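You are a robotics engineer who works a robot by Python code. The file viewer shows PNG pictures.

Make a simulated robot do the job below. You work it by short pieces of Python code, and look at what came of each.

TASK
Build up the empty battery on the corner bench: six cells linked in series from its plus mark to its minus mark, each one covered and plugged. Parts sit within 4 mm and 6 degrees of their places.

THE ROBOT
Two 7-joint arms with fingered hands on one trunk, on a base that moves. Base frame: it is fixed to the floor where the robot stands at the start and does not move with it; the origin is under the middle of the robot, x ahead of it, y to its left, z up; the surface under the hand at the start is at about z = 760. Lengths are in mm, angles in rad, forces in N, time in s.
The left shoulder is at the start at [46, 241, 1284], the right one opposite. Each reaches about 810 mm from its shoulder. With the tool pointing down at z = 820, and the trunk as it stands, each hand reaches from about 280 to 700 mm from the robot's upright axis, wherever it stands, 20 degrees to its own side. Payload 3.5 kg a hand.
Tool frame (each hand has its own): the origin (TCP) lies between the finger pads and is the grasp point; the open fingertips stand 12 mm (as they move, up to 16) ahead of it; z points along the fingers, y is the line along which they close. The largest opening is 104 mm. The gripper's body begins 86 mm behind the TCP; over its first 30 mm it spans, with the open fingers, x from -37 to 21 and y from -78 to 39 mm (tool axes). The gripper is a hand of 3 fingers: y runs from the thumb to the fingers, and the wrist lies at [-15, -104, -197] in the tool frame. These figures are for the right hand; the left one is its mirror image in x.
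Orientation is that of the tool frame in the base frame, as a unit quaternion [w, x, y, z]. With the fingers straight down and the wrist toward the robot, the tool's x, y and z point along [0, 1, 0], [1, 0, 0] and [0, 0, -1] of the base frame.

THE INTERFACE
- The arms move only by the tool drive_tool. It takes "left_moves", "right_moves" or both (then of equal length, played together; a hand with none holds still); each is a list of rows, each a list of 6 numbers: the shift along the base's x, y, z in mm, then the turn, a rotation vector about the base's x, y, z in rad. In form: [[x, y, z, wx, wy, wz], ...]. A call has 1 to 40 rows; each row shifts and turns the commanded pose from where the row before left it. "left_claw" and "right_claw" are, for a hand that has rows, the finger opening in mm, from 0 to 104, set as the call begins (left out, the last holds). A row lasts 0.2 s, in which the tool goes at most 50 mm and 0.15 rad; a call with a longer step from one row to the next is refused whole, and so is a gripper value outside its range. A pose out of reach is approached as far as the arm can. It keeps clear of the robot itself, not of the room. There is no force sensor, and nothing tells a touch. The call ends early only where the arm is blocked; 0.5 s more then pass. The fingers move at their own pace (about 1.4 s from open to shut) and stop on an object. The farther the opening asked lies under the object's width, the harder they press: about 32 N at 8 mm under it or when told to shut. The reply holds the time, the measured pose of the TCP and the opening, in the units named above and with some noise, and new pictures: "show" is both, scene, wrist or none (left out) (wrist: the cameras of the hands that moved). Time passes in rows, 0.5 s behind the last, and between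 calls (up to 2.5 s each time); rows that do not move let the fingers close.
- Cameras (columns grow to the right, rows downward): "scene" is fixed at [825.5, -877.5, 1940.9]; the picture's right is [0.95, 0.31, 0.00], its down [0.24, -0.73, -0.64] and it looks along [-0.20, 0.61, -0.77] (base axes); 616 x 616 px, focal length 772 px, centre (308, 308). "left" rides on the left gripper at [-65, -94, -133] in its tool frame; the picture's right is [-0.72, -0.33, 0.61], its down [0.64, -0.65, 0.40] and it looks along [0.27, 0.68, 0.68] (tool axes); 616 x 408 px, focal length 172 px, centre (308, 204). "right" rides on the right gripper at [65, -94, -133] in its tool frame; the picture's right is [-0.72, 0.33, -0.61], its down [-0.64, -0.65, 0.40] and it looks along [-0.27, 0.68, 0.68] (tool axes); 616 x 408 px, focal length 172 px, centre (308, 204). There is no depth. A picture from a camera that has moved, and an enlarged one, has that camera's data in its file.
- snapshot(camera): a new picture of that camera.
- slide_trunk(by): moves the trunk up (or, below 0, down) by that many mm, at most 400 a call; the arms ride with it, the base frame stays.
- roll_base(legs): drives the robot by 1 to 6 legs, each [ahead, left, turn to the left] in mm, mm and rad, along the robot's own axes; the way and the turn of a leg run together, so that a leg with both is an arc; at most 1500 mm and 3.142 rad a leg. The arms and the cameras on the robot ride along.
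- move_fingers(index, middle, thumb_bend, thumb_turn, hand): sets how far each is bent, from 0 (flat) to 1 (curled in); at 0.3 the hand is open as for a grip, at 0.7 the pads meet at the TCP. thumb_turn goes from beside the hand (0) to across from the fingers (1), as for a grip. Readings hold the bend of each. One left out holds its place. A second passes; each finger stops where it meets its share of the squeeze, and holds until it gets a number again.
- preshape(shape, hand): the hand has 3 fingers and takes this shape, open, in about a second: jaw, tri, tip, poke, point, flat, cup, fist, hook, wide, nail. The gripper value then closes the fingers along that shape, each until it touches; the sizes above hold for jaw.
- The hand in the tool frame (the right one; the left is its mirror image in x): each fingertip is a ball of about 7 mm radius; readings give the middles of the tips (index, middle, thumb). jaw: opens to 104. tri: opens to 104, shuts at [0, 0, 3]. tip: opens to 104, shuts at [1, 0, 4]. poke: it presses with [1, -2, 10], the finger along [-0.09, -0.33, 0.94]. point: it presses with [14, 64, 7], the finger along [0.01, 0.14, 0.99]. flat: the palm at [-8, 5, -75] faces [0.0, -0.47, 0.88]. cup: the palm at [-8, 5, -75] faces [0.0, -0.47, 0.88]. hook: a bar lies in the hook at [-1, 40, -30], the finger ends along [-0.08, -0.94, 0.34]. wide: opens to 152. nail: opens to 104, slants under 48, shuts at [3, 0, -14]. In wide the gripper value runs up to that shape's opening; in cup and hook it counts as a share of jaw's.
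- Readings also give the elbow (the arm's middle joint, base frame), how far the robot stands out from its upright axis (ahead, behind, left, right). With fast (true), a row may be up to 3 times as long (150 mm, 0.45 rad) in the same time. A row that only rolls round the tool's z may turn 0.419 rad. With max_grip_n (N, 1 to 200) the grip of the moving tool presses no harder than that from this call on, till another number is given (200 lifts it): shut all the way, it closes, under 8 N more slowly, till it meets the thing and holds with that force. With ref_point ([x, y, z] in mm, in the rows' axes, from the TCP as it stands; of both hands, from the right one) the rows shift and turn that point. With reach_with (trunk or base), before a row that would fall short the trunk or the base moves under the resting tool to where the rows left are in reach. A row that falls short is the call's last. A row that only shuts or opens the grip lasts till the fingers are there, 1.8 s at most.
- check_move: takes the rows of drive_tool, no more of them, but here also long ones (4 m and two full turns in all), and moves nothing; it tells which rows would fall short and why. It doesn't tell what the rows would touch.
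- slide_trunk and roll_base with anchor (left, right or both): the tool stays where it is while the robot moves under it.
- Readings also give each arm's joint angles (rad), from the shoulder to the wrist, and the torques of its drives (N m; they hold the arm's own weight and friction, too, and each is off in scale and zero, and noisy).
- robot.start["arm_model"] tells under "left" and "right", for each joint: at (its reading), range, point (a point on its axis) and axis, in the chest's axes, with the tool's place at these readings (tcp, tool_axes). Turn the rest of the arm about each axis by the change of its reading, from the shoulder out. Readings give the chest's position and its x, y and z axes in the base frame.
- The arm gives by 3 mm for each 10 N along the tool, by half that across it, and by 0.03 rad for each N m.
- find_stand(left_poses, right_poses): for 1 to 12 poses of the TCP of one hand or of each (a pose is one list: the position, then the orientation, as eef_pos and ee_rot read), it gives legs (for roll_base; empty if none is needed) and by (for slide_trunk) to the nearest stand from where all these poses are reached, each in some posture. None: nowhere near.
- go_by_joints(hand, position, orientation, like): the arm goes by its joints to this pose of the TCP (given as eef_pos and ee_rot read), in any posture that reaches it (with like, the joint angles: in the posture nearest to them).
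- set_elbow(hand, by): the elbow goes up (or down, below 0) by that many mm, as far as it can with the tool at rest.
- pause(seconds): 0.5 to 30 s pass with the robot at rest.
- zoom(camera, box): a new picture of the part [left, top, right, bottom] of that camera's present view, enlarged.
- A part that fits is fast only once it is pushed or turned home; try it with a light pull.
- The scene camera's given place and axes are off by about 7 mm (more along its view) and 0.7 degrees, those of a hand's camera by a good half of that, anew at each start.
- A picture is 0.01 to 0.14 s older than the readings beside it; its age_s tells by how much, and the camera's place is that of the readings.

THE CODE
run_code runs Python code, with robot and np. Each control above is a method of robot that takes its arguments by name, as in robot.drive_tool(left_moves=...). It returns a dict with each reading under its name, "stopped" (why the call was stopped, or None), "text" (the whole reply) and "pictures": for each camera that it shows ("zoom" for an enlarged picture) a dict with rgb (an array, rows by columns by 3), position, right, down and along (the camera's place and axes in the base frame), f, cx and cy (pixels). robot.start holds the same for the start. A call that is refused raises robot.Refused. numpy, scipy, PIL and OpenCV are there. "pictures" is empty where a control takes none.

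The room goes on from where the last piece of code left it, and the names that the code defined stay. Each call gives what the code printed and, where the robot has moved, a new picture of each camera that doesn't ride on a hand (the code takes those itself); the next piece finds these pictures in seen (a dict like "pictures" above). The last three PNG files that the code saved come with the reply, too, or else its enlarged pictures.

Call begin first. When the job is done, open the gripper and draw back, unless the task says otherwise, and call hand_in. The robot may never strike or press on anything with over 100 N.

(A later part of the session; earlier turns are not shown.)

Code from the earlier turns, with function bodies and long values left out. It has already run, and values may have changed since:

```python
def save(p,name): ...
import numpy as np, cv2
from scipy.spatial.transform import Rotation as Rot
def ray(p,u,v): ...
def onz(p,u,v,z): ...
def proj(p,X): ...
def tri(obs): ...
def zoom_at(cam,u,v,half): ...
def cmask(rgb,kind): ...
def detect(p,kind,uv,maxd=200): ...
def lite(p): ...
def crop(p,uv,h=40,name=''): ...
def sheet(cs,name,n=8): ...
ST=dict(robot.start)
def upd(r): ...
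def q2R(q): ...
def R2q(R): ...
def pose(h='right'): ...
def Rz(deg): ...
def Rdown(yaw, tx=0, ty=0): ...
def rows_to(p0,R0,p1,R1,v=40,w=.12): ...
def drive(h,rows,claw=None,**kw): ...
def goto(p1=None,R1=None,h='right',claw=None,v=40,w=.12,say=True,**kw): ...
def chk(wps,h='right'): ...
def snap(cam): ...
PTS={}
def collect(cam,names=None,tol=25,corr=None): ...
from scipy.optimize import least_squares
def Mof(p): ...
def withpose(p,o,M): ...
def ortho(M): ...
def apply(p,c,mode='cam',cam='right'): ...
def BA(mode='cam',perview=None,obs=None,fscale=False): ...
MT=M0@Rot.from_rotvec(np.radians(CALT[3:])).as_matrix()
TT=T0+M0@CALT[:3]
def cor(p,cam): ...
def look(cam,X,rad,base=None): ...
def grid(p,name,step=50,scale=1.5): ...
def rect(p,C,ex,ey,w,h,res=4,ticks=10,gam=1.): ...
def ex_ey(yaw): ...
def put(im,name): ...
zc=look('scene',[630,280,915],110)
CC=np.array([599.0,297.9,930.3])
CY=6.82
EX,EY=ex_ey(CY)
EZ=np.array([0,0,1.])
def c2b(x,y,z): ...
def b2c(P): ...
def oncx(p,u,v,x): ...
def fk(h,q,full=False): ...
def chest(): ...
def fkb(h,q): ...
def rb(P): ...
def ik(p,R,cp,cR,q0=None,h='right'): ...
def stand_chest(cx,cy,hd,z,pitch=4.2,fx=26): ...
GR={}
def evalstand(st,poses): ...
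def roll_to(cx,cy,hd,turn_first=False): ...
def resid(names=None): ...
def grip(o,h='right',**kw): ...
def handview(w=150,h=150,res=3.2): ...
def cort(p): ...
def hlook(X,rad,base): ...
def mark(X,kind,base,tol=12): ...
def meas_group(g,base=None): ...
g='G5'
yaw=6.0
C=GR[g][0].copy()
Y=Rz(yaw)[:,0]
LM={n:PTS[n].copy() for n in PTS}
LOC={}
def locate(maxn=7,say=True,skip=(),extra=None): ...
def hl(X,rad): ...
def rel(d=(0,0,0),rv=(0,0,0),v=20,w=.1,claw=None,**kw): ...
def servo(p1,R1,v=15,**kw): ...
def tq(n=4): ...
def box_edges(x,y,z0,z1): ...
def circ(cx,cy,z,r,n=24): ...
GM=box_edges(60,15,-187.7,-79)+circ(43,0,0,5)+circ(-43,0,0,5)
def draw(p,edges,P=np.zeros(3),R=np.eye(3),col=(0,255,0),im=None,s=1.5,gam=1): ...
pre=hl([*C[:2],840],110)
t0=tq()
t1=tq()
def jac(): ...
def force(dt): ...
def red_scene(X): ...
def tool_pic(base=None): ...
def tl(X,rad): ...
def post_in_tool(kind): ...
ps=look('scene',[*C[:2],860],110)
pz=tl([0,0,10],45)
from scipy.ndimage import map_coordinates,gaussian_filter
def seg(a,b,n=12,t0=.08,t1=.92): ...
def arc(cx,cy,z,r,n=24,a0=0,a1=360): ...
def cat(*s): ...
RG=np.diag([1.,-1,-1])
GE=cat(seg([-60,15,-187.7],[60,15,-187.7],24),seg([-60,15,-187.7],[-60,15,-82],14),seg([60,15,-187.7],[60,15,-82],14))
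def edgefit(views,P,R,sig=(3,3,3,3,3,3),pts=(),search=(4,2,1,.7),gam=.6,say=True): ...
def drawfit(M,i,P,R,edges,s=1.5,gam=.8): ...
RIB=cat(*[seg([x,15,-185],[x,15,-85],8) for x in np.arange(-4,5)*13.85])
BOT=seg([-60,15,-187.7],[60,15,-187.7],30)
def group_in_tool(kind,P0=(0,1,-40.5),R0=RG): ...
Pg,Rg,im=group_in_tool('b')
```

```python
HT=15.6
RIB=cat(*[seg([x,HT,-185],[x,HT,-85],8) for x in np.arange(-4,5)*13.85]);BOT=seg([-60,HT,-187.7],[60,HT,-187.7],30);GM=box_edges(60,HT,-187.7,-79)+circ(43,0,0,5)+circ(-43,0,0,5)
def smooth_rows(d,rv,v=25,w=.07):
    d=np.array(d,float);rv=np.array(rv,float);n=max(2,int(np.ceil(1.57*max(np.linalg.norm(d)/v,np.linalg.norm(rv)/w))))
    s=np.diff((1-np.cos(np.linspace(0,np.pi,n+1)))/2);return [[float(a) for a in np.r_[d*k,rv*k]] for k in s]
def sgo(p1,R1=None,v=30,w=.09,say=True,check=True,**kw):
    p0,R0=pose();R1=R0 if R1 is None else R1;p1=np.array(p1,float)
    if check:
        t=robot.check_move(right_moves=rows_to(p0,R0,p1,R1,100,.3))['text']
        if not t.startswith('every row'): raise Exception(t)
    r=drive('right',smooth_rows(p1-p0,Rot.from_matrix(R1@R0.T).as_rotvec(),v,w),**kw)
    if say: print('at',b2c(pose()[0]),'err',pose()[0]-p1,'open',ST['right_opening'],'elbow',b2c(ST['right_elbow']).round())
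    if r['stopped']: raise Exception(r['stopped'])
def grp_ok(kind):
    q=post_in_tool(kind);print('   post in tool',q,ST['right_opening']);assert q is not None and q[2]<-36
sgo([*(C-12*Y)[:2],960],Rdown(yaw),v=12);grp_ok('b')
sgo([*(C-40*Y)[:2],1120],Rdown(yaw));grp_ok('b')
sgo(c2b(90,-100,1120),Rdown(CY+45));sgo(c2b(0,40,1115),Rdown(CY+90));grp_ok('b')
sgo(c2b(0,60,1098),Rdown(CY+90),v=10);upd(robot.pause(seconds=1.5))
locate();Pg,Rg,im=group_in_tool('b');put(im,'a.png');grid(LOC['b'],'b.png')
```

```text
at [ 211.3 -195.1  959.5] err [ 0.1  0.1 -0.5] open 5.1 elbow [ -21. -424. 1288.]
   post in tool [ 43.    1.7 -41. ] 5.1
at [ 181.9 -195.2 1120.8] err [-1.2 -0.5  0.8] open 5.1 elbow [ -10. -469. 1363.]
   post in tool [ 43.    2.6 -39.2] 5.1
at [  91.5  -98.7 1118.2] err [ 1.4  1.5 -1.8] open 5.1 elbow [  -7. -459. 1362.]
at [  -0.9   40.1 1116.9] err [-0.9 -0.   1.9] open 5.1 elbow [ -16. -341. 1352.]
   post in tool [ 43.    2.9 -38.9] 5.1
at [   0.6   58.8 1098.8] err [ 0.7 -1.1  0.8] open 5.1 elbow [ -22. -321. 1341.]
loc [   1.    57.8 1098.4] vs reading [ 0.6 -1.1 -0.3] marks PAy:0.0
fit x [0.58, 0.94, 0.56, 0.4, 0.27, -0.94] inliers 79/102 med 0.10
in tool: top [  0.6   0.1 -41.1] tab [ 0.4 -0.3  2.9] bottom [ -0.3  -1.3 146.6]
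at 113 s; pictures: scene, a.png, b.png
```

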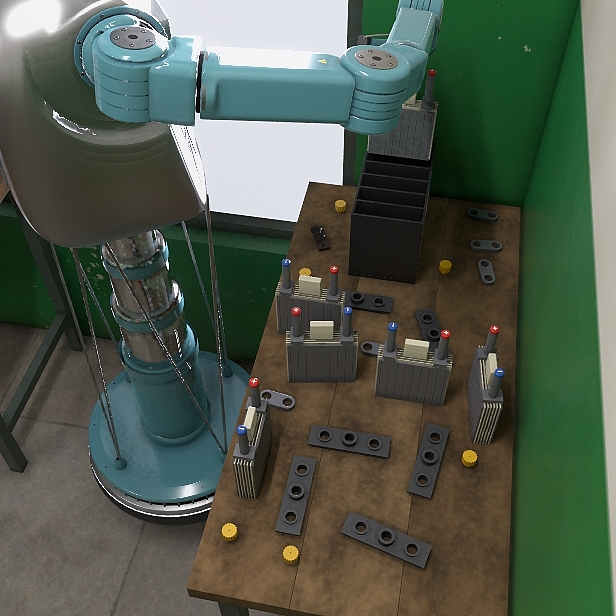

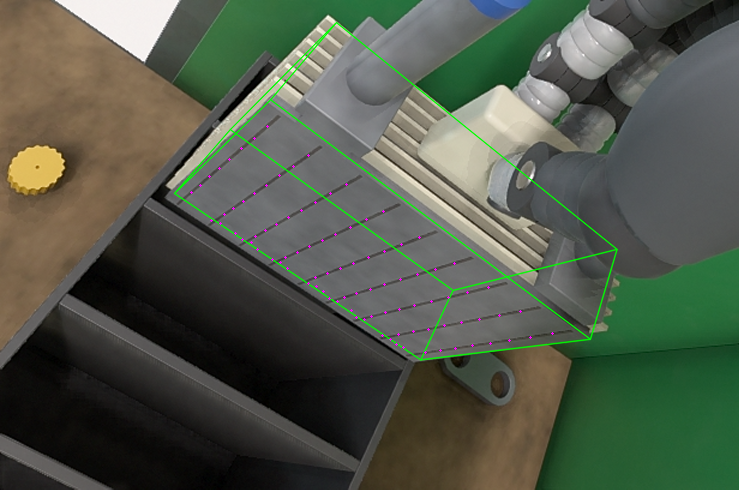

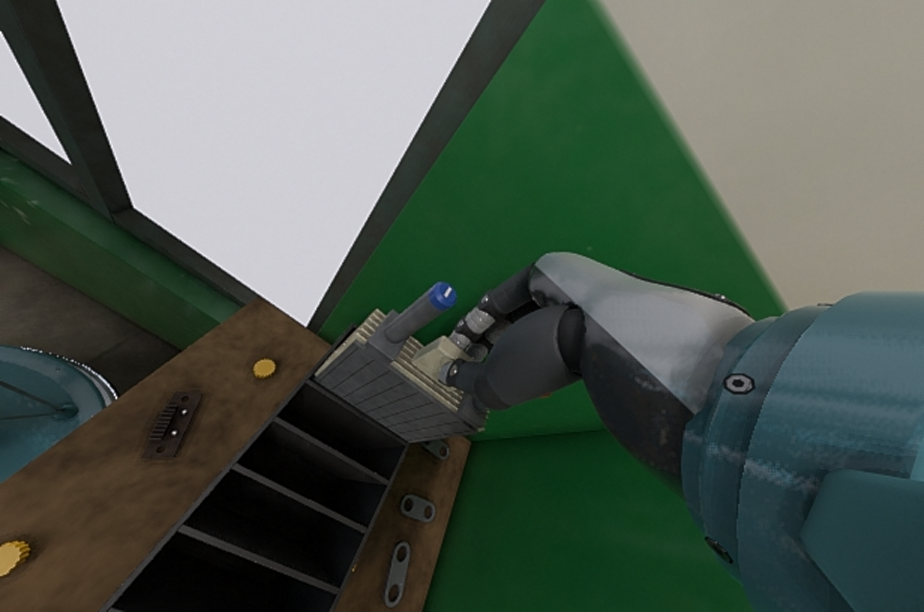

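```python
RC=Rz(CY)
def case_edges(ys=(-120,-80,-40,0,40,80,120),y0=-120,y1=120,n=8):
    plus=[];minus=[]
    for y in ys:
        plus+=[seg([-62,y-2,0],[62,y-2,0],n),seg([62,y+2,0],[-62,y+2,0],n)]
    m=max(4,int((y1-y0)/8))
    plus+=[seg([-65,y0,0],[-65,y1,0],m),seg([65,y1,0],[65,y0,0],m),seg([69,y0,0],[69,y1,0],m),seg([-69,y1,0],[-69,y0,0],m)]
    return cat(*plus)
CM=box_edges(69,122,0,0)[:4]+sum([[(a+[0,y,0],b+[0,y,0]) for a,b in box_edges(65,18,0,0)[:4]] for y in range(-100,101,40)],[])
# refine the case in the scene picture taken while it was empty
Pc_,Rc_,x_,M_=edgefit([(zc,case_edges())],CC,RC,sig=(1,1,.01,.01,.01,.3),search=(1.5,1,.7))
ph=hl(c2b(0,-20,930),100)
Pc2,Rc2,x2,M2=edgefit([(ph,case_edges(ys=(-80,-40,0),y0=-100,y1=30))],CC,RC,sig=(1,1,1,.05,.05,.1),search=(2,1,.7))
put(drawfit(M2,0,Pc2,Rc2,CM,s=1.3),'a.png')
Pw,Rw=LOC['p']+LOC['R']@Pg,LOC['R']@Rg
ps=look('scene',Pw+Rw@[0,0,-150],80);p2=hl(Pw+Rw@[0,10,-135],78)
P3,R3,x3,M3=edgefit([(ps,RIB,'v'),(ps,BOT),(p2,RIB,'v'),(p2,BOT)],Pw,Rw,sig=(2,2,2,2,2,2),search=(3,1.5,.8))
put(draw(ps,CM,CC,RC,im=drawfit(M3,0,P3,R3,GM,s=1.3),s=1.3,col=(255,255,0)),'b.png')
for P_,R_ in((Pw,Rw),(P3,R3)): print('top',b2c(P_),'bottom',b2c(P_+R_@[0,0,-187.7]),'yaw',np.degrees(np.arctan2(-R_[1,0],-R_[0,0]))-CY)
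```

```text
fit x [-0.0, 0.08, -0.0, -0.01, -0.0, 0.03] inliers 205/232 med 0.14
fit x [0.15, 0.91, -0.65, -0.0, 0.01, 0.02] inliers 102/112 med 0.12
fit x [-0.12, -0.53, -1.42, 0.92, -0.71, 0.75] inliers 166/204 med 0.10
top [   0.5   57.8 1139.5] bottom [  1.   56.9 951.8] yaw -1.1034686383485406
top [   0.7   58.3 1138.1] bottom [ -1.2  54.4 950.4] yaw -0.3673075619582864
at 113 s; pictures: a.png, b.png
```

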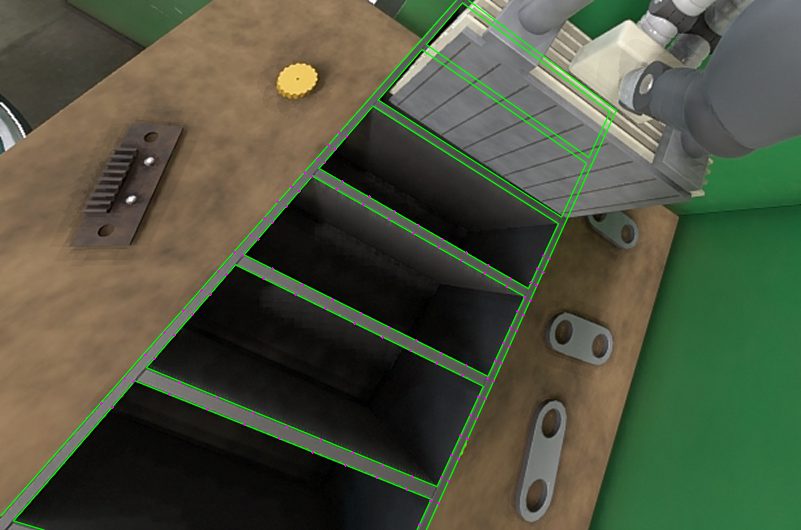

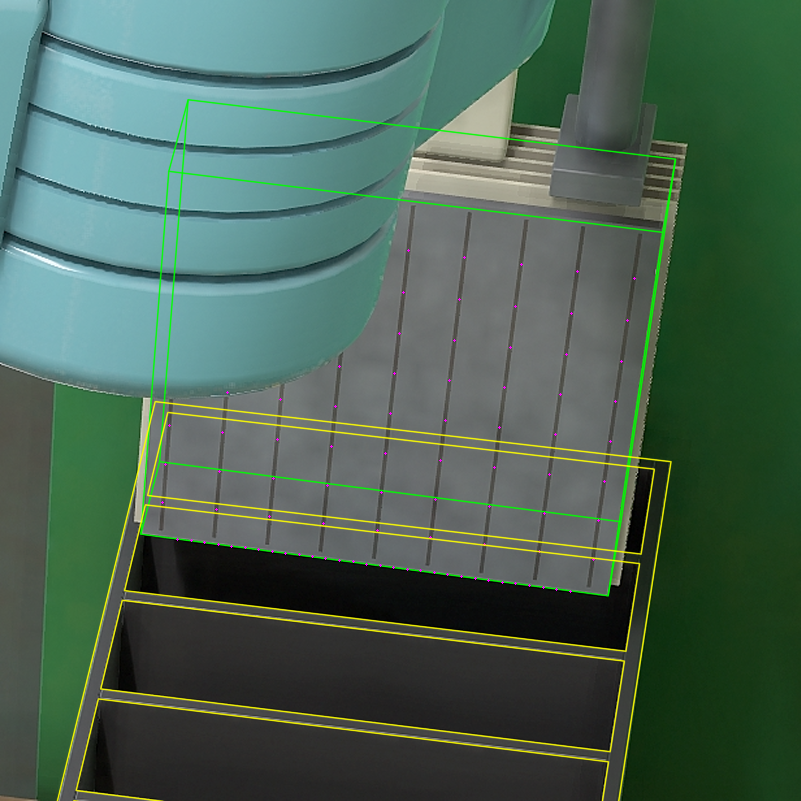

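```python
C4,y4=GR['G4'];R4=Rz(y4);p=look('scene',C4-[0,0,130],75)
im1=rect(p,C4+R4@[-60,0,-135],-R4[:,1],EZ,50,130,7,5,gam=.7)
C2,y2=GR['G2'];R2=Rz(y2);p=look('scene',C2+R2@[0,15,-135],75)
im2=rect(p,C2+R2@[0,15,-135],-R2[:,0],EZ,140,130,7,10,gam=.7)
put(np.hstack([im1,im2]),'a.png')
g_=rect(p,C2+R2@[0,15,-135],-R2[:,0],EZ,140,40,20,0).astype(float).mean((0,2));v=gaussian_filter(g_,25)-gaussian_filter(g_,3)
from scipy.signal import find_peaks
pk=find_peaks(v,height=3,distance=100)[0];print(((pk+.5)/20-70).round(2).tolist())
```

```text
[-59.62, -41.18, -27.52, -13.73, 0.03, 13.72, 27.53, 41.22, 54.97, 62.47]
at 113 s; pictures: a.png
```

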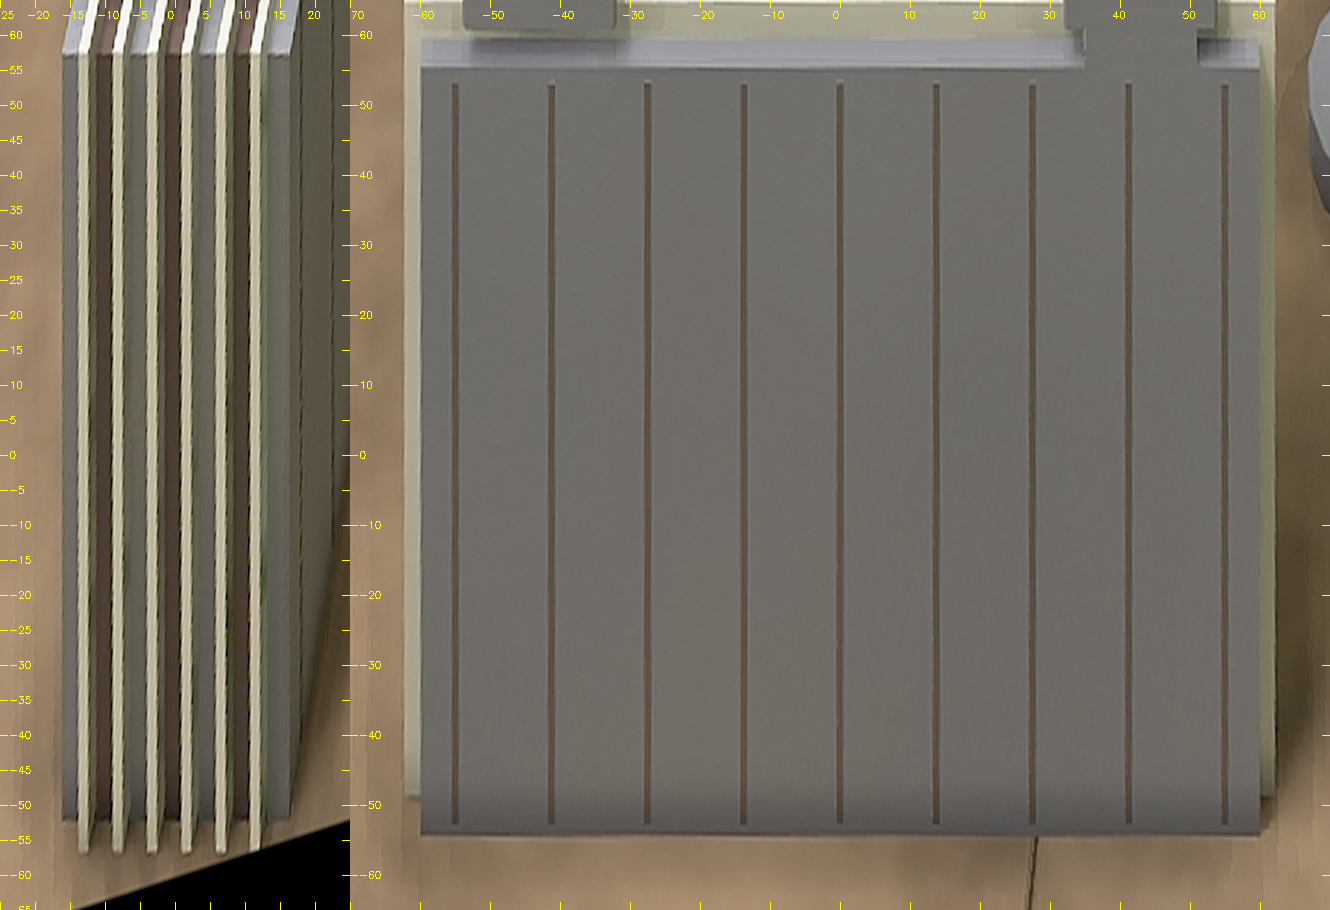

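```python
HT=16.;GH=187.6
RIB=cat(*[seg([x,HT+.2,-185],[x,HT+.2,-82],8) for x in np.arange(-4,5)*13.75]);BOT=seg([-60,HT,-GH],[60,HT,-GH],30);GM=box_edges(60,HT,-GH,-77.6)+circ(43,0,0,5)+circ(-43,0,0,5)
def loc_case(ys,y0,y1,say=True):
    """locate, then refine on the rim of the case"""
    locate(say=False)
    ph=hl(c2b(0,(y0+y1)/2,930),max(75,(y1-y0)*.7))
    P,R,x,M=edgefit([(ph,case_edges(ys=ys,y0=y0,y1=y1))],CC,RC,sig=(1,1,1,.04,.04,.06),search=(2,1,.7),say=say)
    dR=RC@R.T;o=CC+dR@(LOC['o']-P);Mm=dR@LOC['M'];Rt=Mm@MT.T;LOC.update(o=o,M=Mm,R=Rt,p=o-Rt@TT,b=withpose(LOC['b'],o,Mm))
    if say: print('loc',b2c(LOC['p']),'vs reading',LOC['p']-pose()[0])
GT={'P':np.array([0,.5,-41.]),'R':RG}
def group_world(kind,scene=True,pic=True):
    Pw,Rw=LOC['p']+LOC['R']@GT['P'],LOC['R']@GT['R']
    X=Pw+Rw@[43,0,0];p1=hl(X,25);uv=detect(p1,kind,proj(p1,X),200);pts=[(p1,np.array([43.,0,0]),uv)]
    p2=hl(Pw+Rw@[0,10,-135],78);V=[(p2,RIB,'v'),(p2,BOT)]
    if scene:
        ps=look('scene',Pw+Rw@[0,0,-140],80);V+=[(ps,RIB,'v'),(ps,BOT)]
        for sx,k in((43,kind),(-43,'r' if kind=='b' else 'b')):
            X=Pw+Rw@[sx,0,0];p3=look('scene',X,25);uv=detect(p3,k,proj(p3,X),25)
            if uv is not None and np.linalg.norm(uv-proj(p3,X))<14: pts.append((p3,np.array([sx,0,0.]),uv))
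    P,R,x,M=edgefit(V,Pw,Rw,sig=(2,2,2,2,2,2),pts=pts,search=(4,2.5,1.5,.8))
    GT.update(P=LOC['R'].T@(P-LOC['p']),R=LOC['R'].T@R,Pw=P,Rw=R)
    print('top',b2c(P),'bottom',b2c(P+R@[0,0,-GH]),'yaw %.2f'%(np.degrees(np.arctan2(-R[1,0],-R[0,0]))-CY),'top in tool',GT['P'],'n pts',len(pts))
    if pic:
        a=draw(p2,CM,CC,RC,im=drawfit(M,0,P,R,GM,s=1.2),s=1.2,col=(255,255,0))
        if scene: s=a.shape[0]/616;b=draw(ps,CM,CC,RC,im=drawfit(M,2,P,R,GM,s=s),s=s,col=(255,255,0));a=np.hstack([a,b])
        put(a,'a.png')
    return P,R
loc_case((-80,-40,0),-100,30);group_world('b',False,False);P,R=group_world('b')
```

```text
fit x [0.13, 0.87, -0.61, -0.0, 0.0, 0.02] inliers 104/112 med 0.02
loc [   0.9   56.9 1099. ] vs reading [ 0.6 -2.   0.3]
fit x [0.27, -1.05, -1.51, 1.5, -0.47, -0.3] inliers 102/102 med 0.01
top [   0.7   58.4 1138.5] bottom [ -1.3  53.9 951. ] yaw -0.48 top in tool [  0.3   1.5 -39.5] n pts 1
fit x [0.18, 0.26, 0.03, -0.09, 0.06, -0.1] inliers 187/204 med 0.05
top [   0.5   58.1 1138.6] bottom [ -1.2  54.  951. ] yaw -0.58 top in tool [  0.5   1.3 -39.5] n pts 2
at 113 s; pictures: a.png
```

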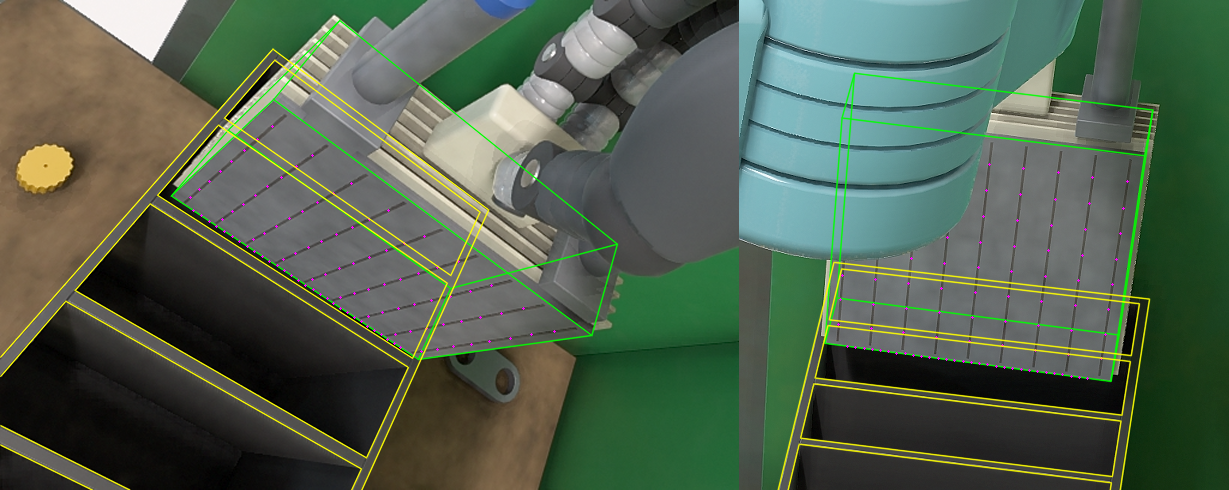

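```python
RGD=Rz(CY+180)
def group_to(cy,zbot,v=6,cx=0):
    Pd=c2b(cx,cy,zbot+GH);Rt=RGD@GT['R'].T;pt=Pd-Rt@GT['P'];return servo(pt,Rt,v=v,w=.012)
group_to(60,938);upd(robot.pause(seconds=1));loc_case((-80,-40,0),-100,30);P,R=group_world('b');t_free=tq(2)
```

```text
fit x [-0.26, 0.9, -1.1, -0.0, 0.0, 0.02] inliers 101/112 med 0.14
loc [   0.2   58.8 1086.2] vs reading [-0.5 -2.4  1.1]
fit x [-0.23, -0.21, 0.14, 0.27, -0.32, 0.12] inliers 188/204 med 0.04
top [  -0.5   59.4 1125.9] bottom [ -0.7  57.9 938.3] yaw 0.51 top in tool [  0.2   1.5 -39.7] n pts 2
at 116 s; pictures: scene, a.png
```

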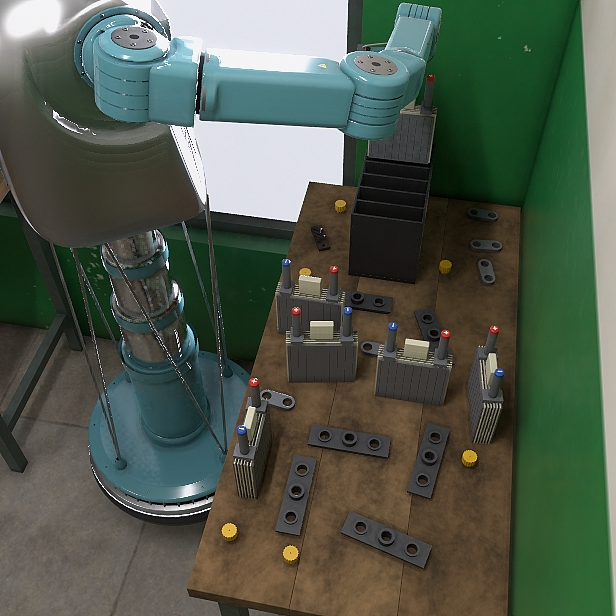

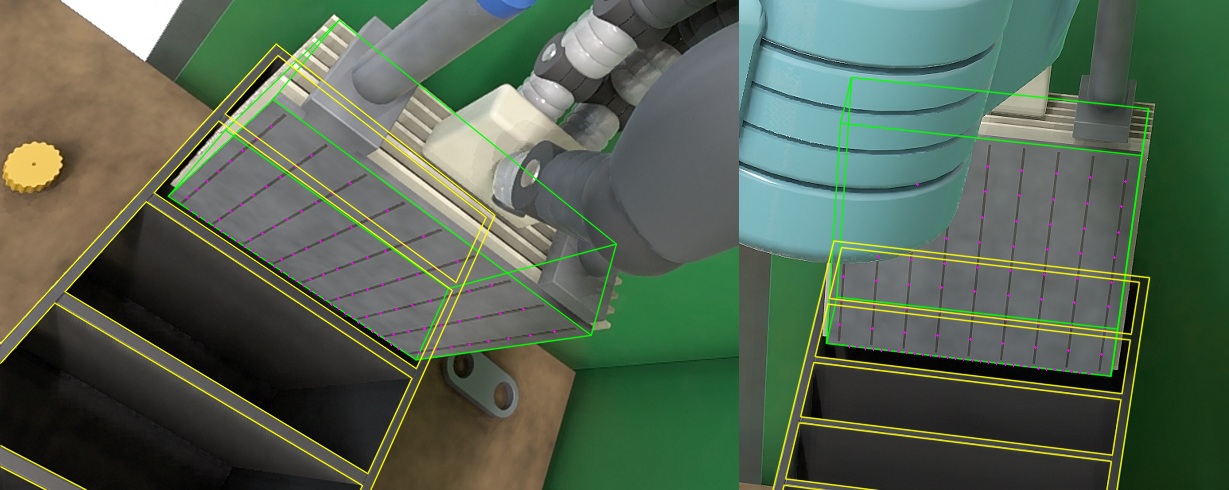

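```python
def group_foot(cy,zbot,cx=0,v=4):
    P,R=GT['Pw'],GT['Rw'];B=P+R@[0,0,-GH];yaw=np.degrees(np.arctan2(-R[1,0],-R[0,0]))-CY
    rel(c2b(cx,cy,zbot)-B,[0,0,-np.radians(yaw)],v=v)
def foot_err(cy):
    P,R=GT['Pw'],GT['Rw'];c=np.array([b2c(P+R@[a*62,b*16,-GH]) for a in(1,-1) for b in(1,-1)])
    m=(65-abs(c[:,0]).max(),18-abs(c[:,1]-cy).max());print('   margins x %.1f y %.1f  z %.1f'%(*m,c[:,2].min()));return min(m)
group_foot(60,934.5);upd(robot.pause(seconds=.5));loc_case((-80,-40,0),-100,30,False);group_world('b',pic=False)
if foot_err(60)>.8:
    rel([0,0,-14],v=3.5);print(force(tq(2)-t_free));loc_case((-80,-40,0),-100,30);group_world('b');foot_err(60)
```

```text
fit x [0.12, 0.23, 0.12, -0.03, 0.08, -0.03] inliers 190/204 med 0.05
top [  -0.5   61.7 1122.4] bottom [ -0.7  60.  934.8] yaw -0.00 top in tool [  0.3   1.3 -39.8] n pts 2
   margins x 2.3 y 2.0  z 934.6
[ 0.   0.5 -0.5]
fit x [-0.11, 1.24, -1.45, -0.0, 0.0, 0.0] inliers 94/112 med 0.14
loc [   0.5   61.3 1068.5] vs reading [-0.  -2.6  1.4]
fit x [-0.61, 1.73, 0.95, -0.72, 0.11, -1.76] inliers 146/204 med 0.15
top [   0.4   60.  1109.2] bottom [  0.5  60.6 921.6] yaw -1.69 top in tool [ -0.3  -0.4 -40.8] n pts 2
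   margins x 2.0 y -0.4  z 921.6
at 120 s; pictures: scene, a.png
```

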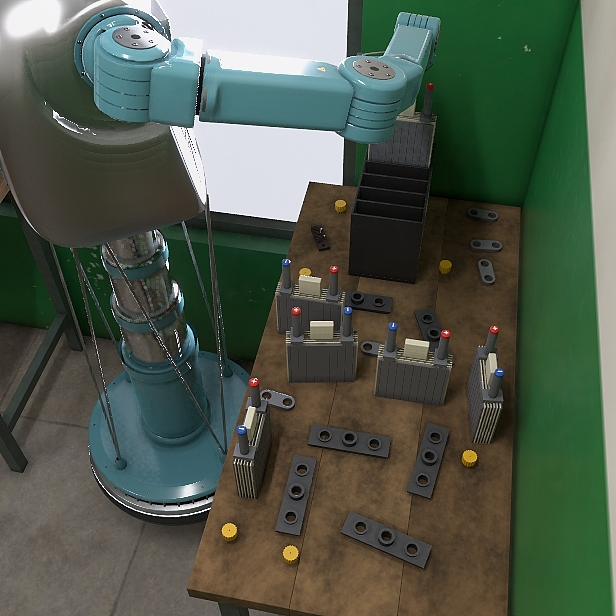

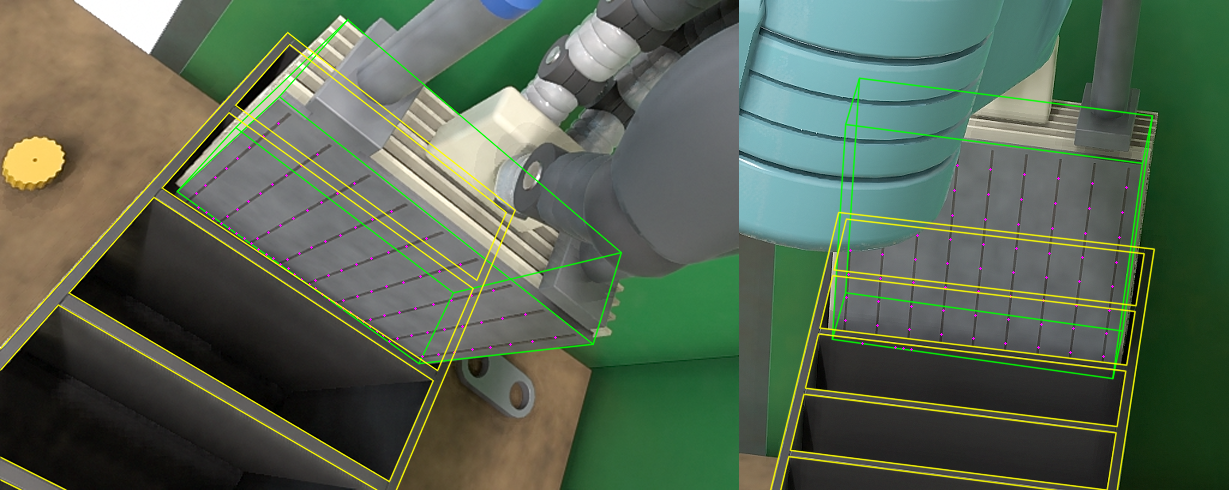

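```python
rel(-1*EY+[0,0,-55],v=9);print(force(tq(1)-t_free));rel([0,0,-60],v=9);print(force(tq(1)-t_free))
loc_case((-40,0),-60,30);print(post_in_tool('b'))
rel([0,0,945-LOC['p'][2]]+EY*(59-b2c(LOC['p'])[1])-EX*b2c(LOC['p'])[0],v=3);print(force(tq(2)-t_free));loc_case((-40,0),-60,30)
pz=hl(c2b(0,60,935),60);ps=look('scene',c2b(0,60,945),70);put(np.hstack([cv2.resize(pz['rgb'],(930,616)),ps['rgb']]),'a.png');print(ST['right_fingertips'],post_in_tool('b'))
```

```text
[ 0.7  0.9 -0.2]
[1.9 0.6 0.7]
fit x [-0.39, 1.05, -1.43, -0.0, 0.0, 0.0] inliers 71/76 med 0.10
loc [ -0.3  59.5 953.7] vs reading [ 0.  -2.8  1.2]
[ 43.   -1.3 -41.9]
[2.4 0.7 0.6]
fit x [0.13, 1.23, -0.93, -0.0, 0.0, 0.03] inliers 73/76 med 0.10
loc [  0.1  59.4 945.1] vs reading [-1.8 -2.4  1.1]
[[5.5, 9.4, 4.6], [-12.1, 10.2, 4.0], [0.4, -10.9, 1.8]] [ 43.   -1.2 -41.6]
at 127 s; pictures: scene, a.png
```

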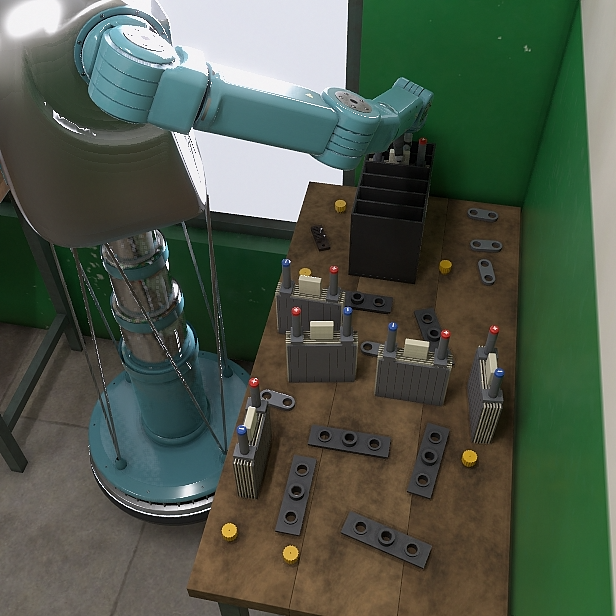

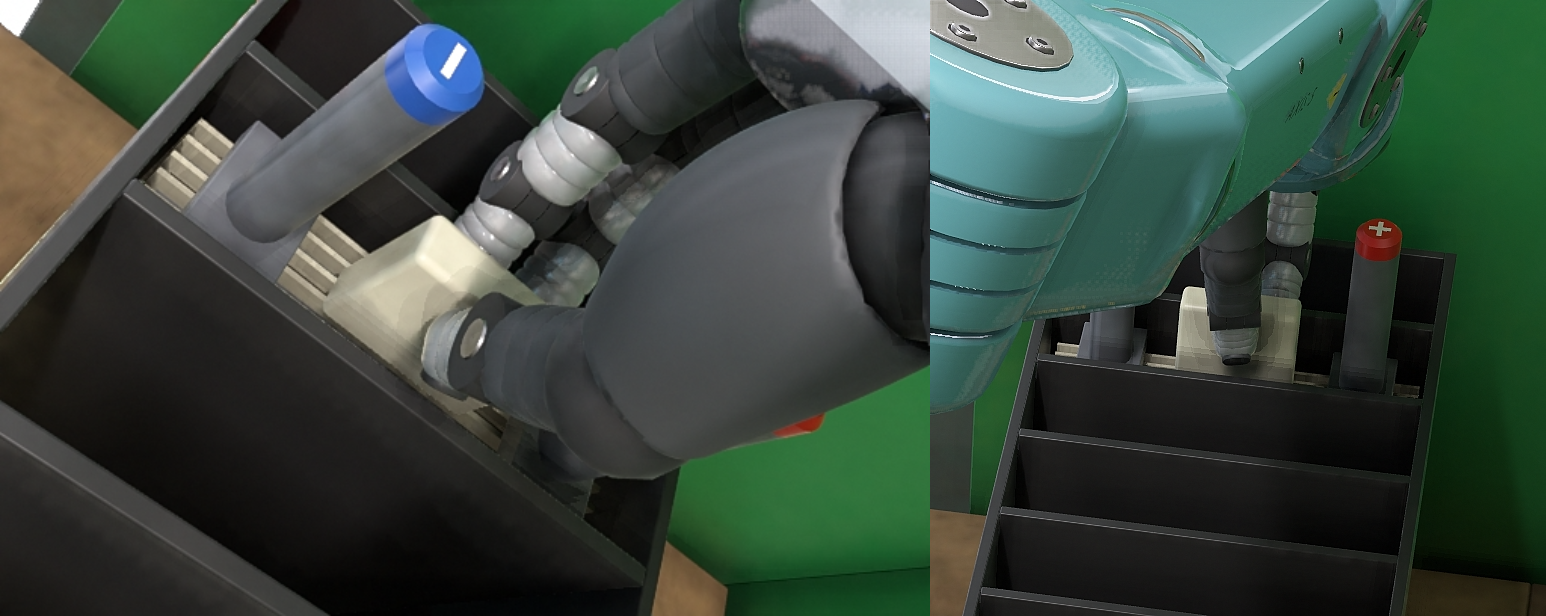

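```python
tb=tq(2)
for i in range(3):
    rel([0,0,-1.5],v=1.5);f=force(tq(2)-tb);print(f,ST['right_eef_pos'],ST['right_fingertips'])
    if f[2]>3: break
loc_case((-40,0),-60,30)
for n in(24,18,14,11,9,7,5,3):
    r=upd(robot.drive_tool(right_moves=[[0]*6]*3,right_claw=0,max_grip_n=n));q=post_in_tool('b');f=force(np.array(r['right_joint torques'])-tb);print(n,q,r['right_opening'],f)
    if q is None or q[2]>-28: break
```

```text
[ 0.2  0.5 -0.8] [593.7, 359.1, 941.6] [[5.2, 9.6, 3.0], [-12.1, 10.2, 4.0], [-1.2, -10.9, 2.3]]
[ 0.   0.3 -0.2] [592.2, 360.4, 940.9] [[5.2, 9.6, 3.0], [-12.1, 10.2, 4.0], [-1.2, -10.9, 2.3]]
[-0.1  0.1  0.5] [593.0, 359.2, 940.0] [[5.0, 8.6, 4.2], [-10.4, 10.3, 3.7], [-1.2, -10.9, 2.3]]
fit x [0.03, 1.04, -1.2, -0.0, 0.0, 0.01] inliers 71/76 med 0.10
loc [  0.4  59.3 940.4] vs reading [-0.7 -2.3  0.4]
24 [ 43.   -0.  -33.7] 4.6 [-0.   1.3  0.7]
18 [ 43.   -3.6 -21.6] 0.0 [-0.2 -0.5 14.7]
at 136 s; pictures: scene, 591_zoom.png, 594_zoom.png, 597_zoom.png
```

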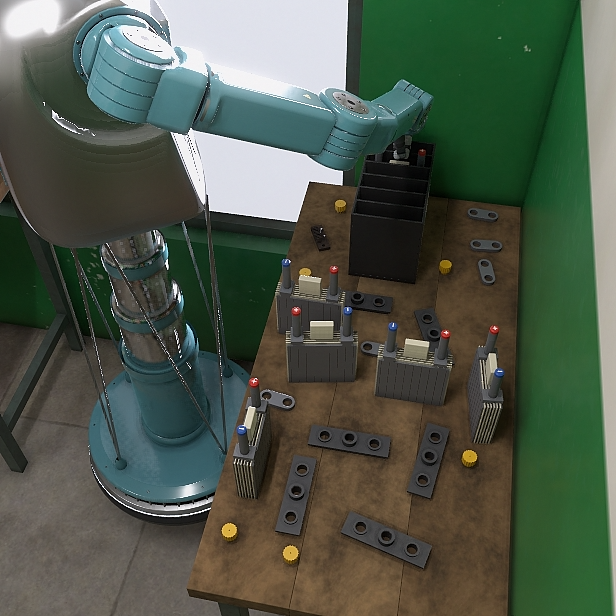

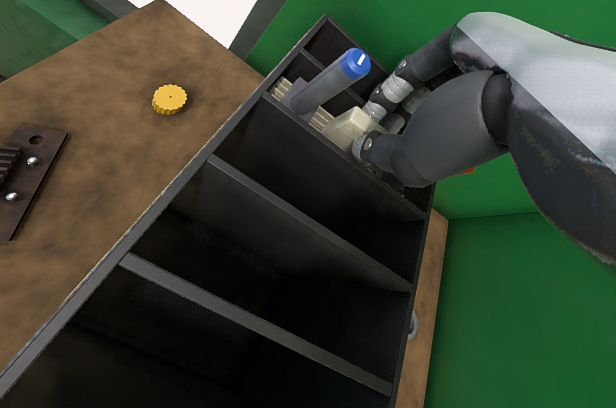

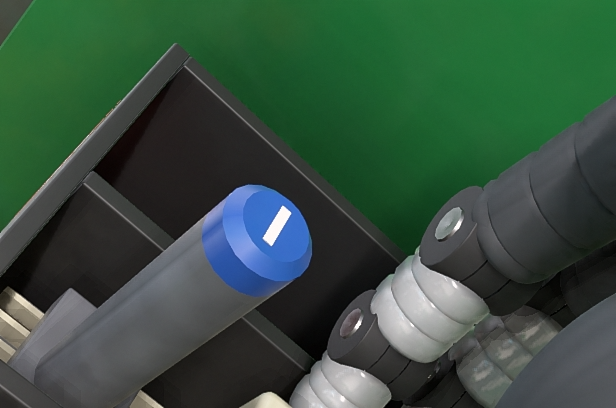

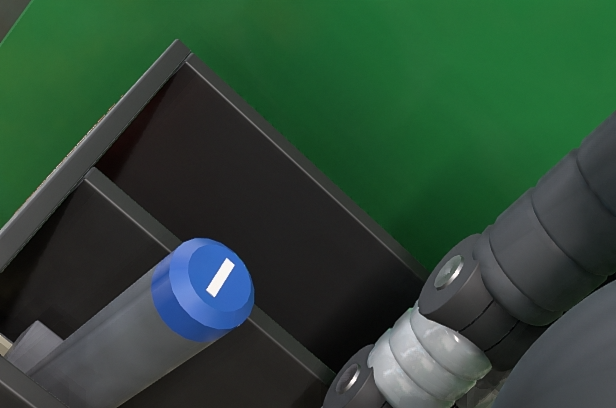

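```python
rel([0,0,40],v=10,max_grip_n=200,claw=10);sgo(c2b(-20,0,1040),Rdown(CY+60));grip(22)
def posts(cy,front,ys,y0,y1,name=None,z0=958,pic=None):
    out={}
    for sx,k in((-43,front),(43,'r' if front=='b' else 'b')):
        X=c2b(sx,cy,z0);obs=[]
        p=hl(X,25);uv=detect(p,k,proj(p,X),9*p['f']/((X-p['position'])@p['along']))
        if uv is not None: obs.append((p,*uv))
        p=look('scene',X,25);uv=detect(p,k,proj(p,X),40)
        if uv is not None: obs.append((p,*uv))
        if len(obs)==2: X,e=tri(obs)
        elif obs: X,e=onz(*obs[0],z0),'one view'
        else: print(k,'not seen');continue
        print(k,b2c(X),e);out[k]=X
        if name: LM[name+k]=X
    return out
loc_case((-80,-40,0),-100,30);posts(60,'b',0,0,0);grid(LOC['b'],'a.png')
```

```text
at [ -19.3   -0.  1041.4] err [0.7 0.1 1.4] open 10.9 elbow [ -19. -369. 1301.]
open 22.7 [[6.4, 18.1, 3.6], [-10.8, 18.2, 3.9], [0.0, -18.5, 2.9]] [0.62, 0.62, 0.62, 1.0]
fit x [0.48, 1.13, -1.76, 0.0, 0.02, -0.0] inliers 96/112 med 0.13
loc [ -21.1   -2.9 1041.7] vs reading [-1.3 -3.2  0.2]
b [-42.1  58.3 958. ] one view
r [ 42.8  61.7 951.6] [2.8, 2.8]
at 141 s; pictures: scene, a.png
```

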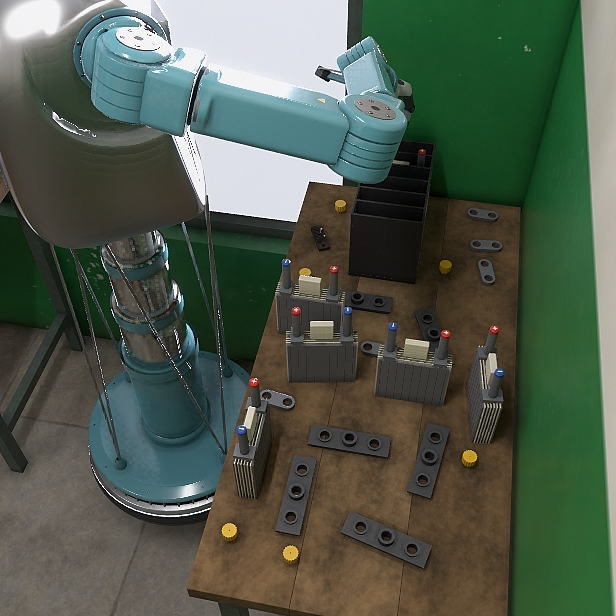

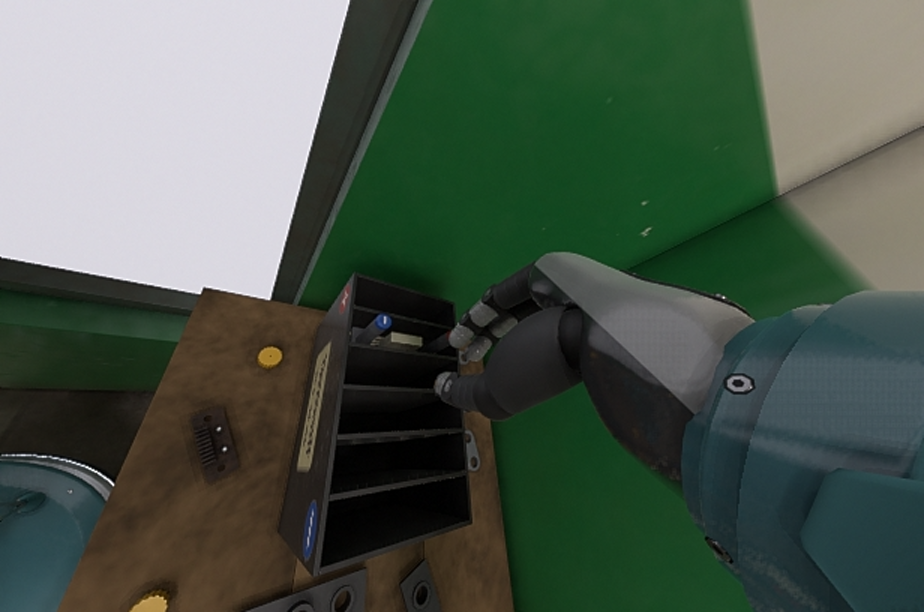

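```python
VW=[];PO={'b':[],'r':[]}
for P_,yw in((c2b(60,-110,1040),CY+35),(c2b(130,-20,1040),CY+45)):
    sgo(P_,Rdown(yw));locate(maxn=8);ph=hl(c2b(0,0,930),125);VW.append((ph,case_edges()))
    for sx,k in((-43,'b'),(43,'r')):
        X=c2b(sx,60,957);p=hl(X,25);uv=detect(p,k,proj(p,X),60)
        if uv is not None: PO[k].append((p,*uv))
P,R,x,M=edgefit(VW+[(zc,case_edges())],CC,RC,sig=(2,2,2,.01,.01,.3),search=(2.5,1.5,.7));print(P)
put(np.vstack([drawfit(M,i,P,R,CM,s=1.2) for i in(0,1)]),'a.png')
for sx,k in((-43,'b'),(43,'r')):
    X=c2b(sx,60,957);p=look('scene',X,25);uv=detect(p,k,proj(p,X),40)
    if uv is not None: PO[k].append((p,*uv))
    X,e=tri(PO[k]);print(k,b2c(X),e)
```

```text
at [  59.  -111.  1039.1] err [-0.8 -1.1 -0.9] open 23.2 elbow [ -19. -453. 1306.]
loc [  58.9 -112.7 1038.6] vs reading [ 0.1 -1.7 -0.5] marks PAy:0.0
at [ 129.8  -19.  1040.4] err [-0.4  0.9  0.4] open 23.2 elbow [ -22. -359. 1306.]
loc [ 129.5  -21.8 1039.8] vs reading [ 0.1 -2.8 -0.6] marks PBy:0.0
fit x [-0.09, 1.2, -1.12, -0.01, -0.0, -0.08] inliers 503/696 med 0.21
[598.8 299.1 929.2]
b [-41.6  61.1 953.9] [0.0, 0.0]
r [ 44.4  60.3 955.4] [0.4, 0.4, 0.2]
at 144 s; pictures: scene, a.png
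```

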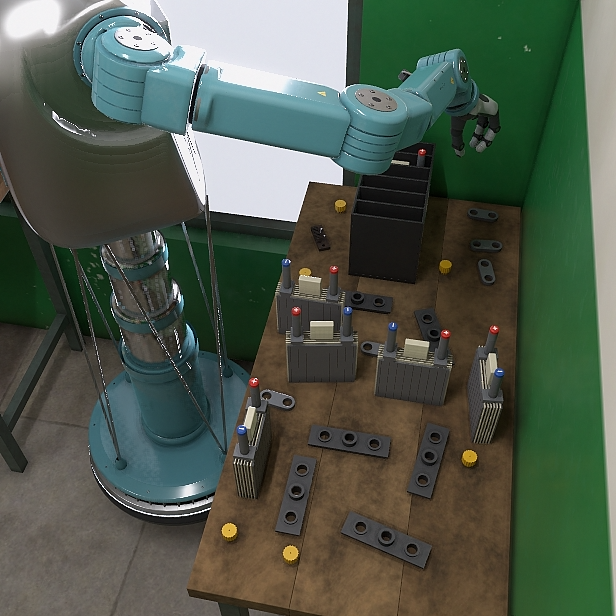

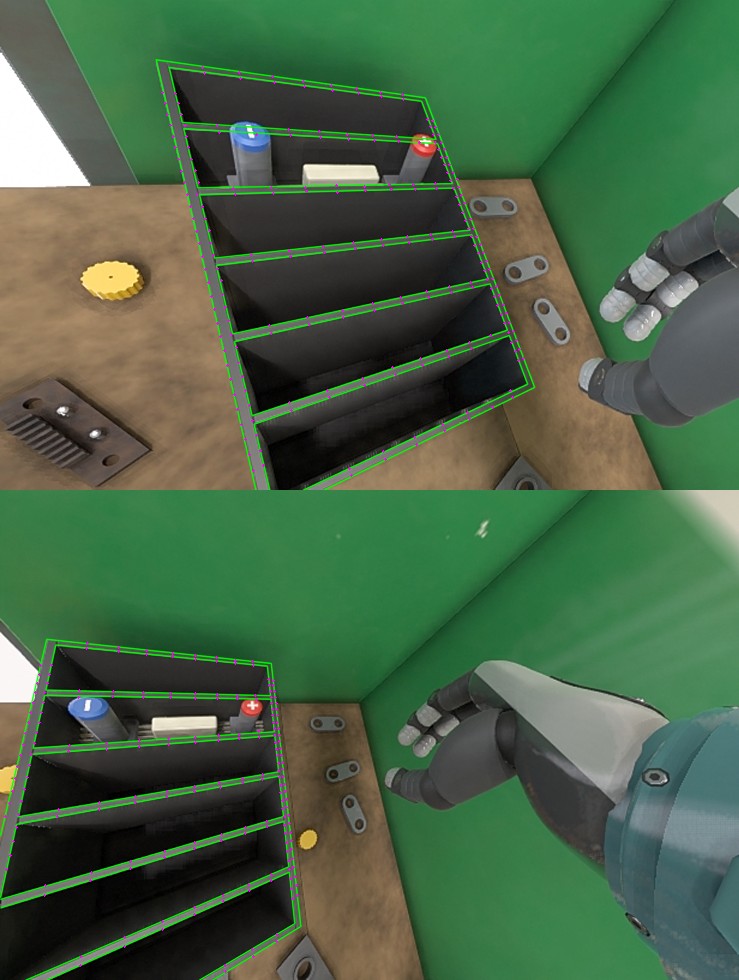

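```python
CC=np.array([598.8,299.1,929.2]);CY=6.78;EX,EY=ex_ey(CY);RC=Rz(CY);RGD=Rz(CY+180)
LM['C2b']=tri(PO['b'])[0];LM['C2r']=tri(PO['r'])[0];LM['C2b'][2]=954.5
def approach_group(g,yaw,zg=898,back=20):
    C=GR[g][0];Y=Rz(yaw)[:,0];R=Rdown(yaw)
    sgo([*(C-back*Y)[:2],1000],R,v=40,w=.12);sgo([*(C-2*Y)[:2],972],R,v=15)
    locate();servo([*(C-.5*Y)[:2],930],R);locate();e=LOC['p']-[*(C-.5*Y)[:2],930];print('err',e);assert np.abs(e).max()<2
    servo([*C[:2],zg],R,v=8);locate();print('err',LOC['p']-[*C[:2],zg])
def take_group(g,kind):
    LM.pop(g+'r');LM.pop(g+'b');z=LOC['p'][2];GT.update(P=np.array([0,0,z-948.2]),R=RG)
    grip(0,max_grip_n=200);t0=tq(1);print(post_in_tool(kind))
    rel([0,0,14],v=3);t1=tq(3);print('load',force(t1-t0),ST['right_opening'],ST['right_fingertips'],post_in_tool(kind))
    locate(say=False);group_world(kind,scene=False)
def post_in_tool(kind):
    X=GT['P']+GT['R']@[43,0,0];p=tl(X,25);uv=detect(p,kind,proj(p,X),200)
    if uv is None: return None
    o,d=ray(p,*uv);return o+d*(43-o[0])/d[0]
sgo(c2b(150,-250,1030),Rdown(CY+20),v=40,w=.12)
approach_group('G6',14.4);take_group('G6','r')
```

```text
at [ 150.8 -250.3 1028.8] err [ 0.8 -0.2 -1.2] open 23.2 elbow [ -44. -544. 1325.]
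at [ 192.3 -409.6 1000.4] err [-1.5 -0.3  0.4] open 23.2 elbow [ -82. -606. 1343.]
at [ 212.6 -407.4  970.8] err [ 0.9 -0.2 -1.2] open 23.2 elbow [ -65. -587. 1327.]
loc [ 211.3 -408.9  971.9] vs reading [-1.1 -1.6  1.1] marks G3r:0.0 G6r:0.0 PDy:0.1
loc [ 212.6 -406.7  930.2] vs reading [-0.  -1.2  1.4] marks G3r:0.1 G6r:0.1 PDy:0.0
err [-0.6  0.1  0.2]
loc [ 214.7 -406.7  898.8] vs reading [-0.9 -1.2  0.8] marks G3r:0.0 G6r:0.0 PDy:0.0
err [1.  0.3 0.8]
open 6.7 [[6.9, 8.7, 3.7], [-9.3, 8.8, 4.0], [0.2, -11.2, 1.2]] [0.69, 0.68, 0.66, 1.0]
[ 43.    1.1 -48.2]
load [ -0.2   0.7 -12. ] 5.4 [[5.1, 10.0, 4.1], [-10.5, 10.0, 4.2], [0.2, -11.2, 1.2]] [ 43.    2.  -47.8]
fit x [0.14, -0.79, -1.21, 1.2, -0.1, -0.89] inliers 102/102 med 0.01
top [ 215.  -406.8  960. ] bottom [ 210.8 -407.8  772.4] yaw -83.14 top in tool [  0.1   0.8 -48.2] n pts 1
at 158 s; pictures: scene, a.png
```

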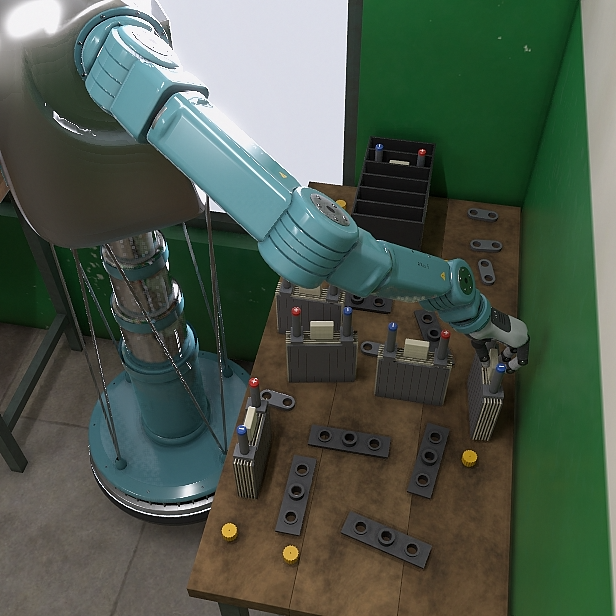

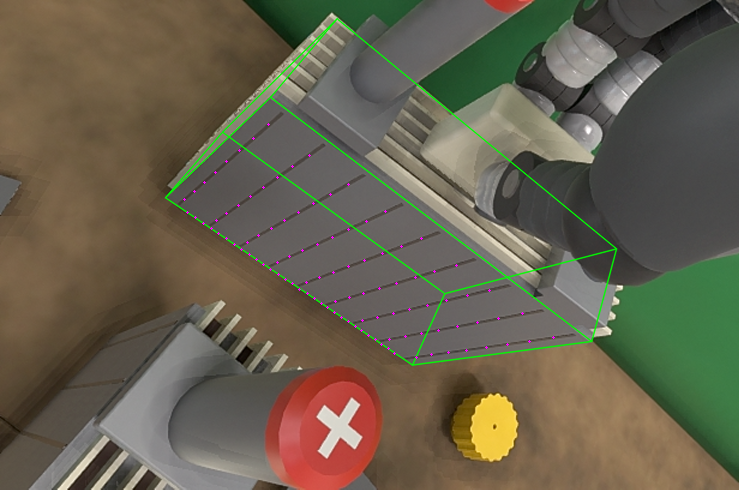

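```python
def grp_ok(kind):
    q=post_in_tool(kind);print('   post in tool',q,ST['right_opening']);assert q is not None and q[2]<-42
C=GR['G6'][0];Y=Rz(14.4)[:,0]
sgo([*(C-3*Y)[:2],980],Rdown(14.4),v=15);grp_ok('r')
sgo([*(C-20*Y)[:2],1115],Rdown(14.4));grp_ok('r')
sgo(c2b(90,-130,1115),Rdown(CY+45));sgo(c2b(0,50,1115),Rdown(CY+90));grp_ok('r')
sgo(c2b(0,100,1112),Rdown(CY+90),v=12);sgo(c2b(0,101,1088),Rdown(CY+90),v=8);upd(robot.pause(seconds=1))
loc_case((-40,0,40),-60,50);P,R=group_world('r');foot_err(100)
```

```text
at [ 208.9 -407.   980. ] err [-1.8  0.   0. ] open 5.4 elbow [ -68. -591. 1330.]
   post in tool [ 43.    3.  -46.8] 5.4
at [ 195.7 -409.1 1115.8] err [1.8 0.6 0.8] open 5.5 elbow [-100. -631. 1372.]
   post in tool [ 43.    1.  -48.2] 5.5
at [  88.8 -129.4 1115.2] err [-1.2  0.5  0.2] open 5.5 elbow [ -19. -489. 1341.]
at [   0.4   50.3 1114.2] err [ 0.4  0.3 -0.8] open 5.7 elbow [ -22. -333. 1333.]
   post in tool [ 43.    0.1 -45.3] 5.7
at [  -0.9   98.2 1111.9] err [-0.7 -1.9 -0.1] open 5.7 elbow [ -42. -279. 1331.]
at [   1.2  101.5 1088.8] err [1.1 0.6 0.8] open 5.8 elbow [ -47. -278. 1318.]
fit x [0.15, -0.03, -0.4, -0.0, 0.0, 0.03] inliers 82/100 med 0.14
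loc [   0.6  100.  1088.3] vs reading [-0.5 -1.6 -0.4]
fit x [0.09, 1.33, -1.5, -0.47, -0.62, 1.02] inliers 197/204 med 0.05
top [   0.2   99.4 1135. ] bottom [ -1.6  97.1 947.5] yaw 0.20 top in tool [  0.3  -0.6 -46.7] n pts 2
   margins x 1.3 y -1.1  z 946.7
at 173 s; pictures: scene, a.png
```

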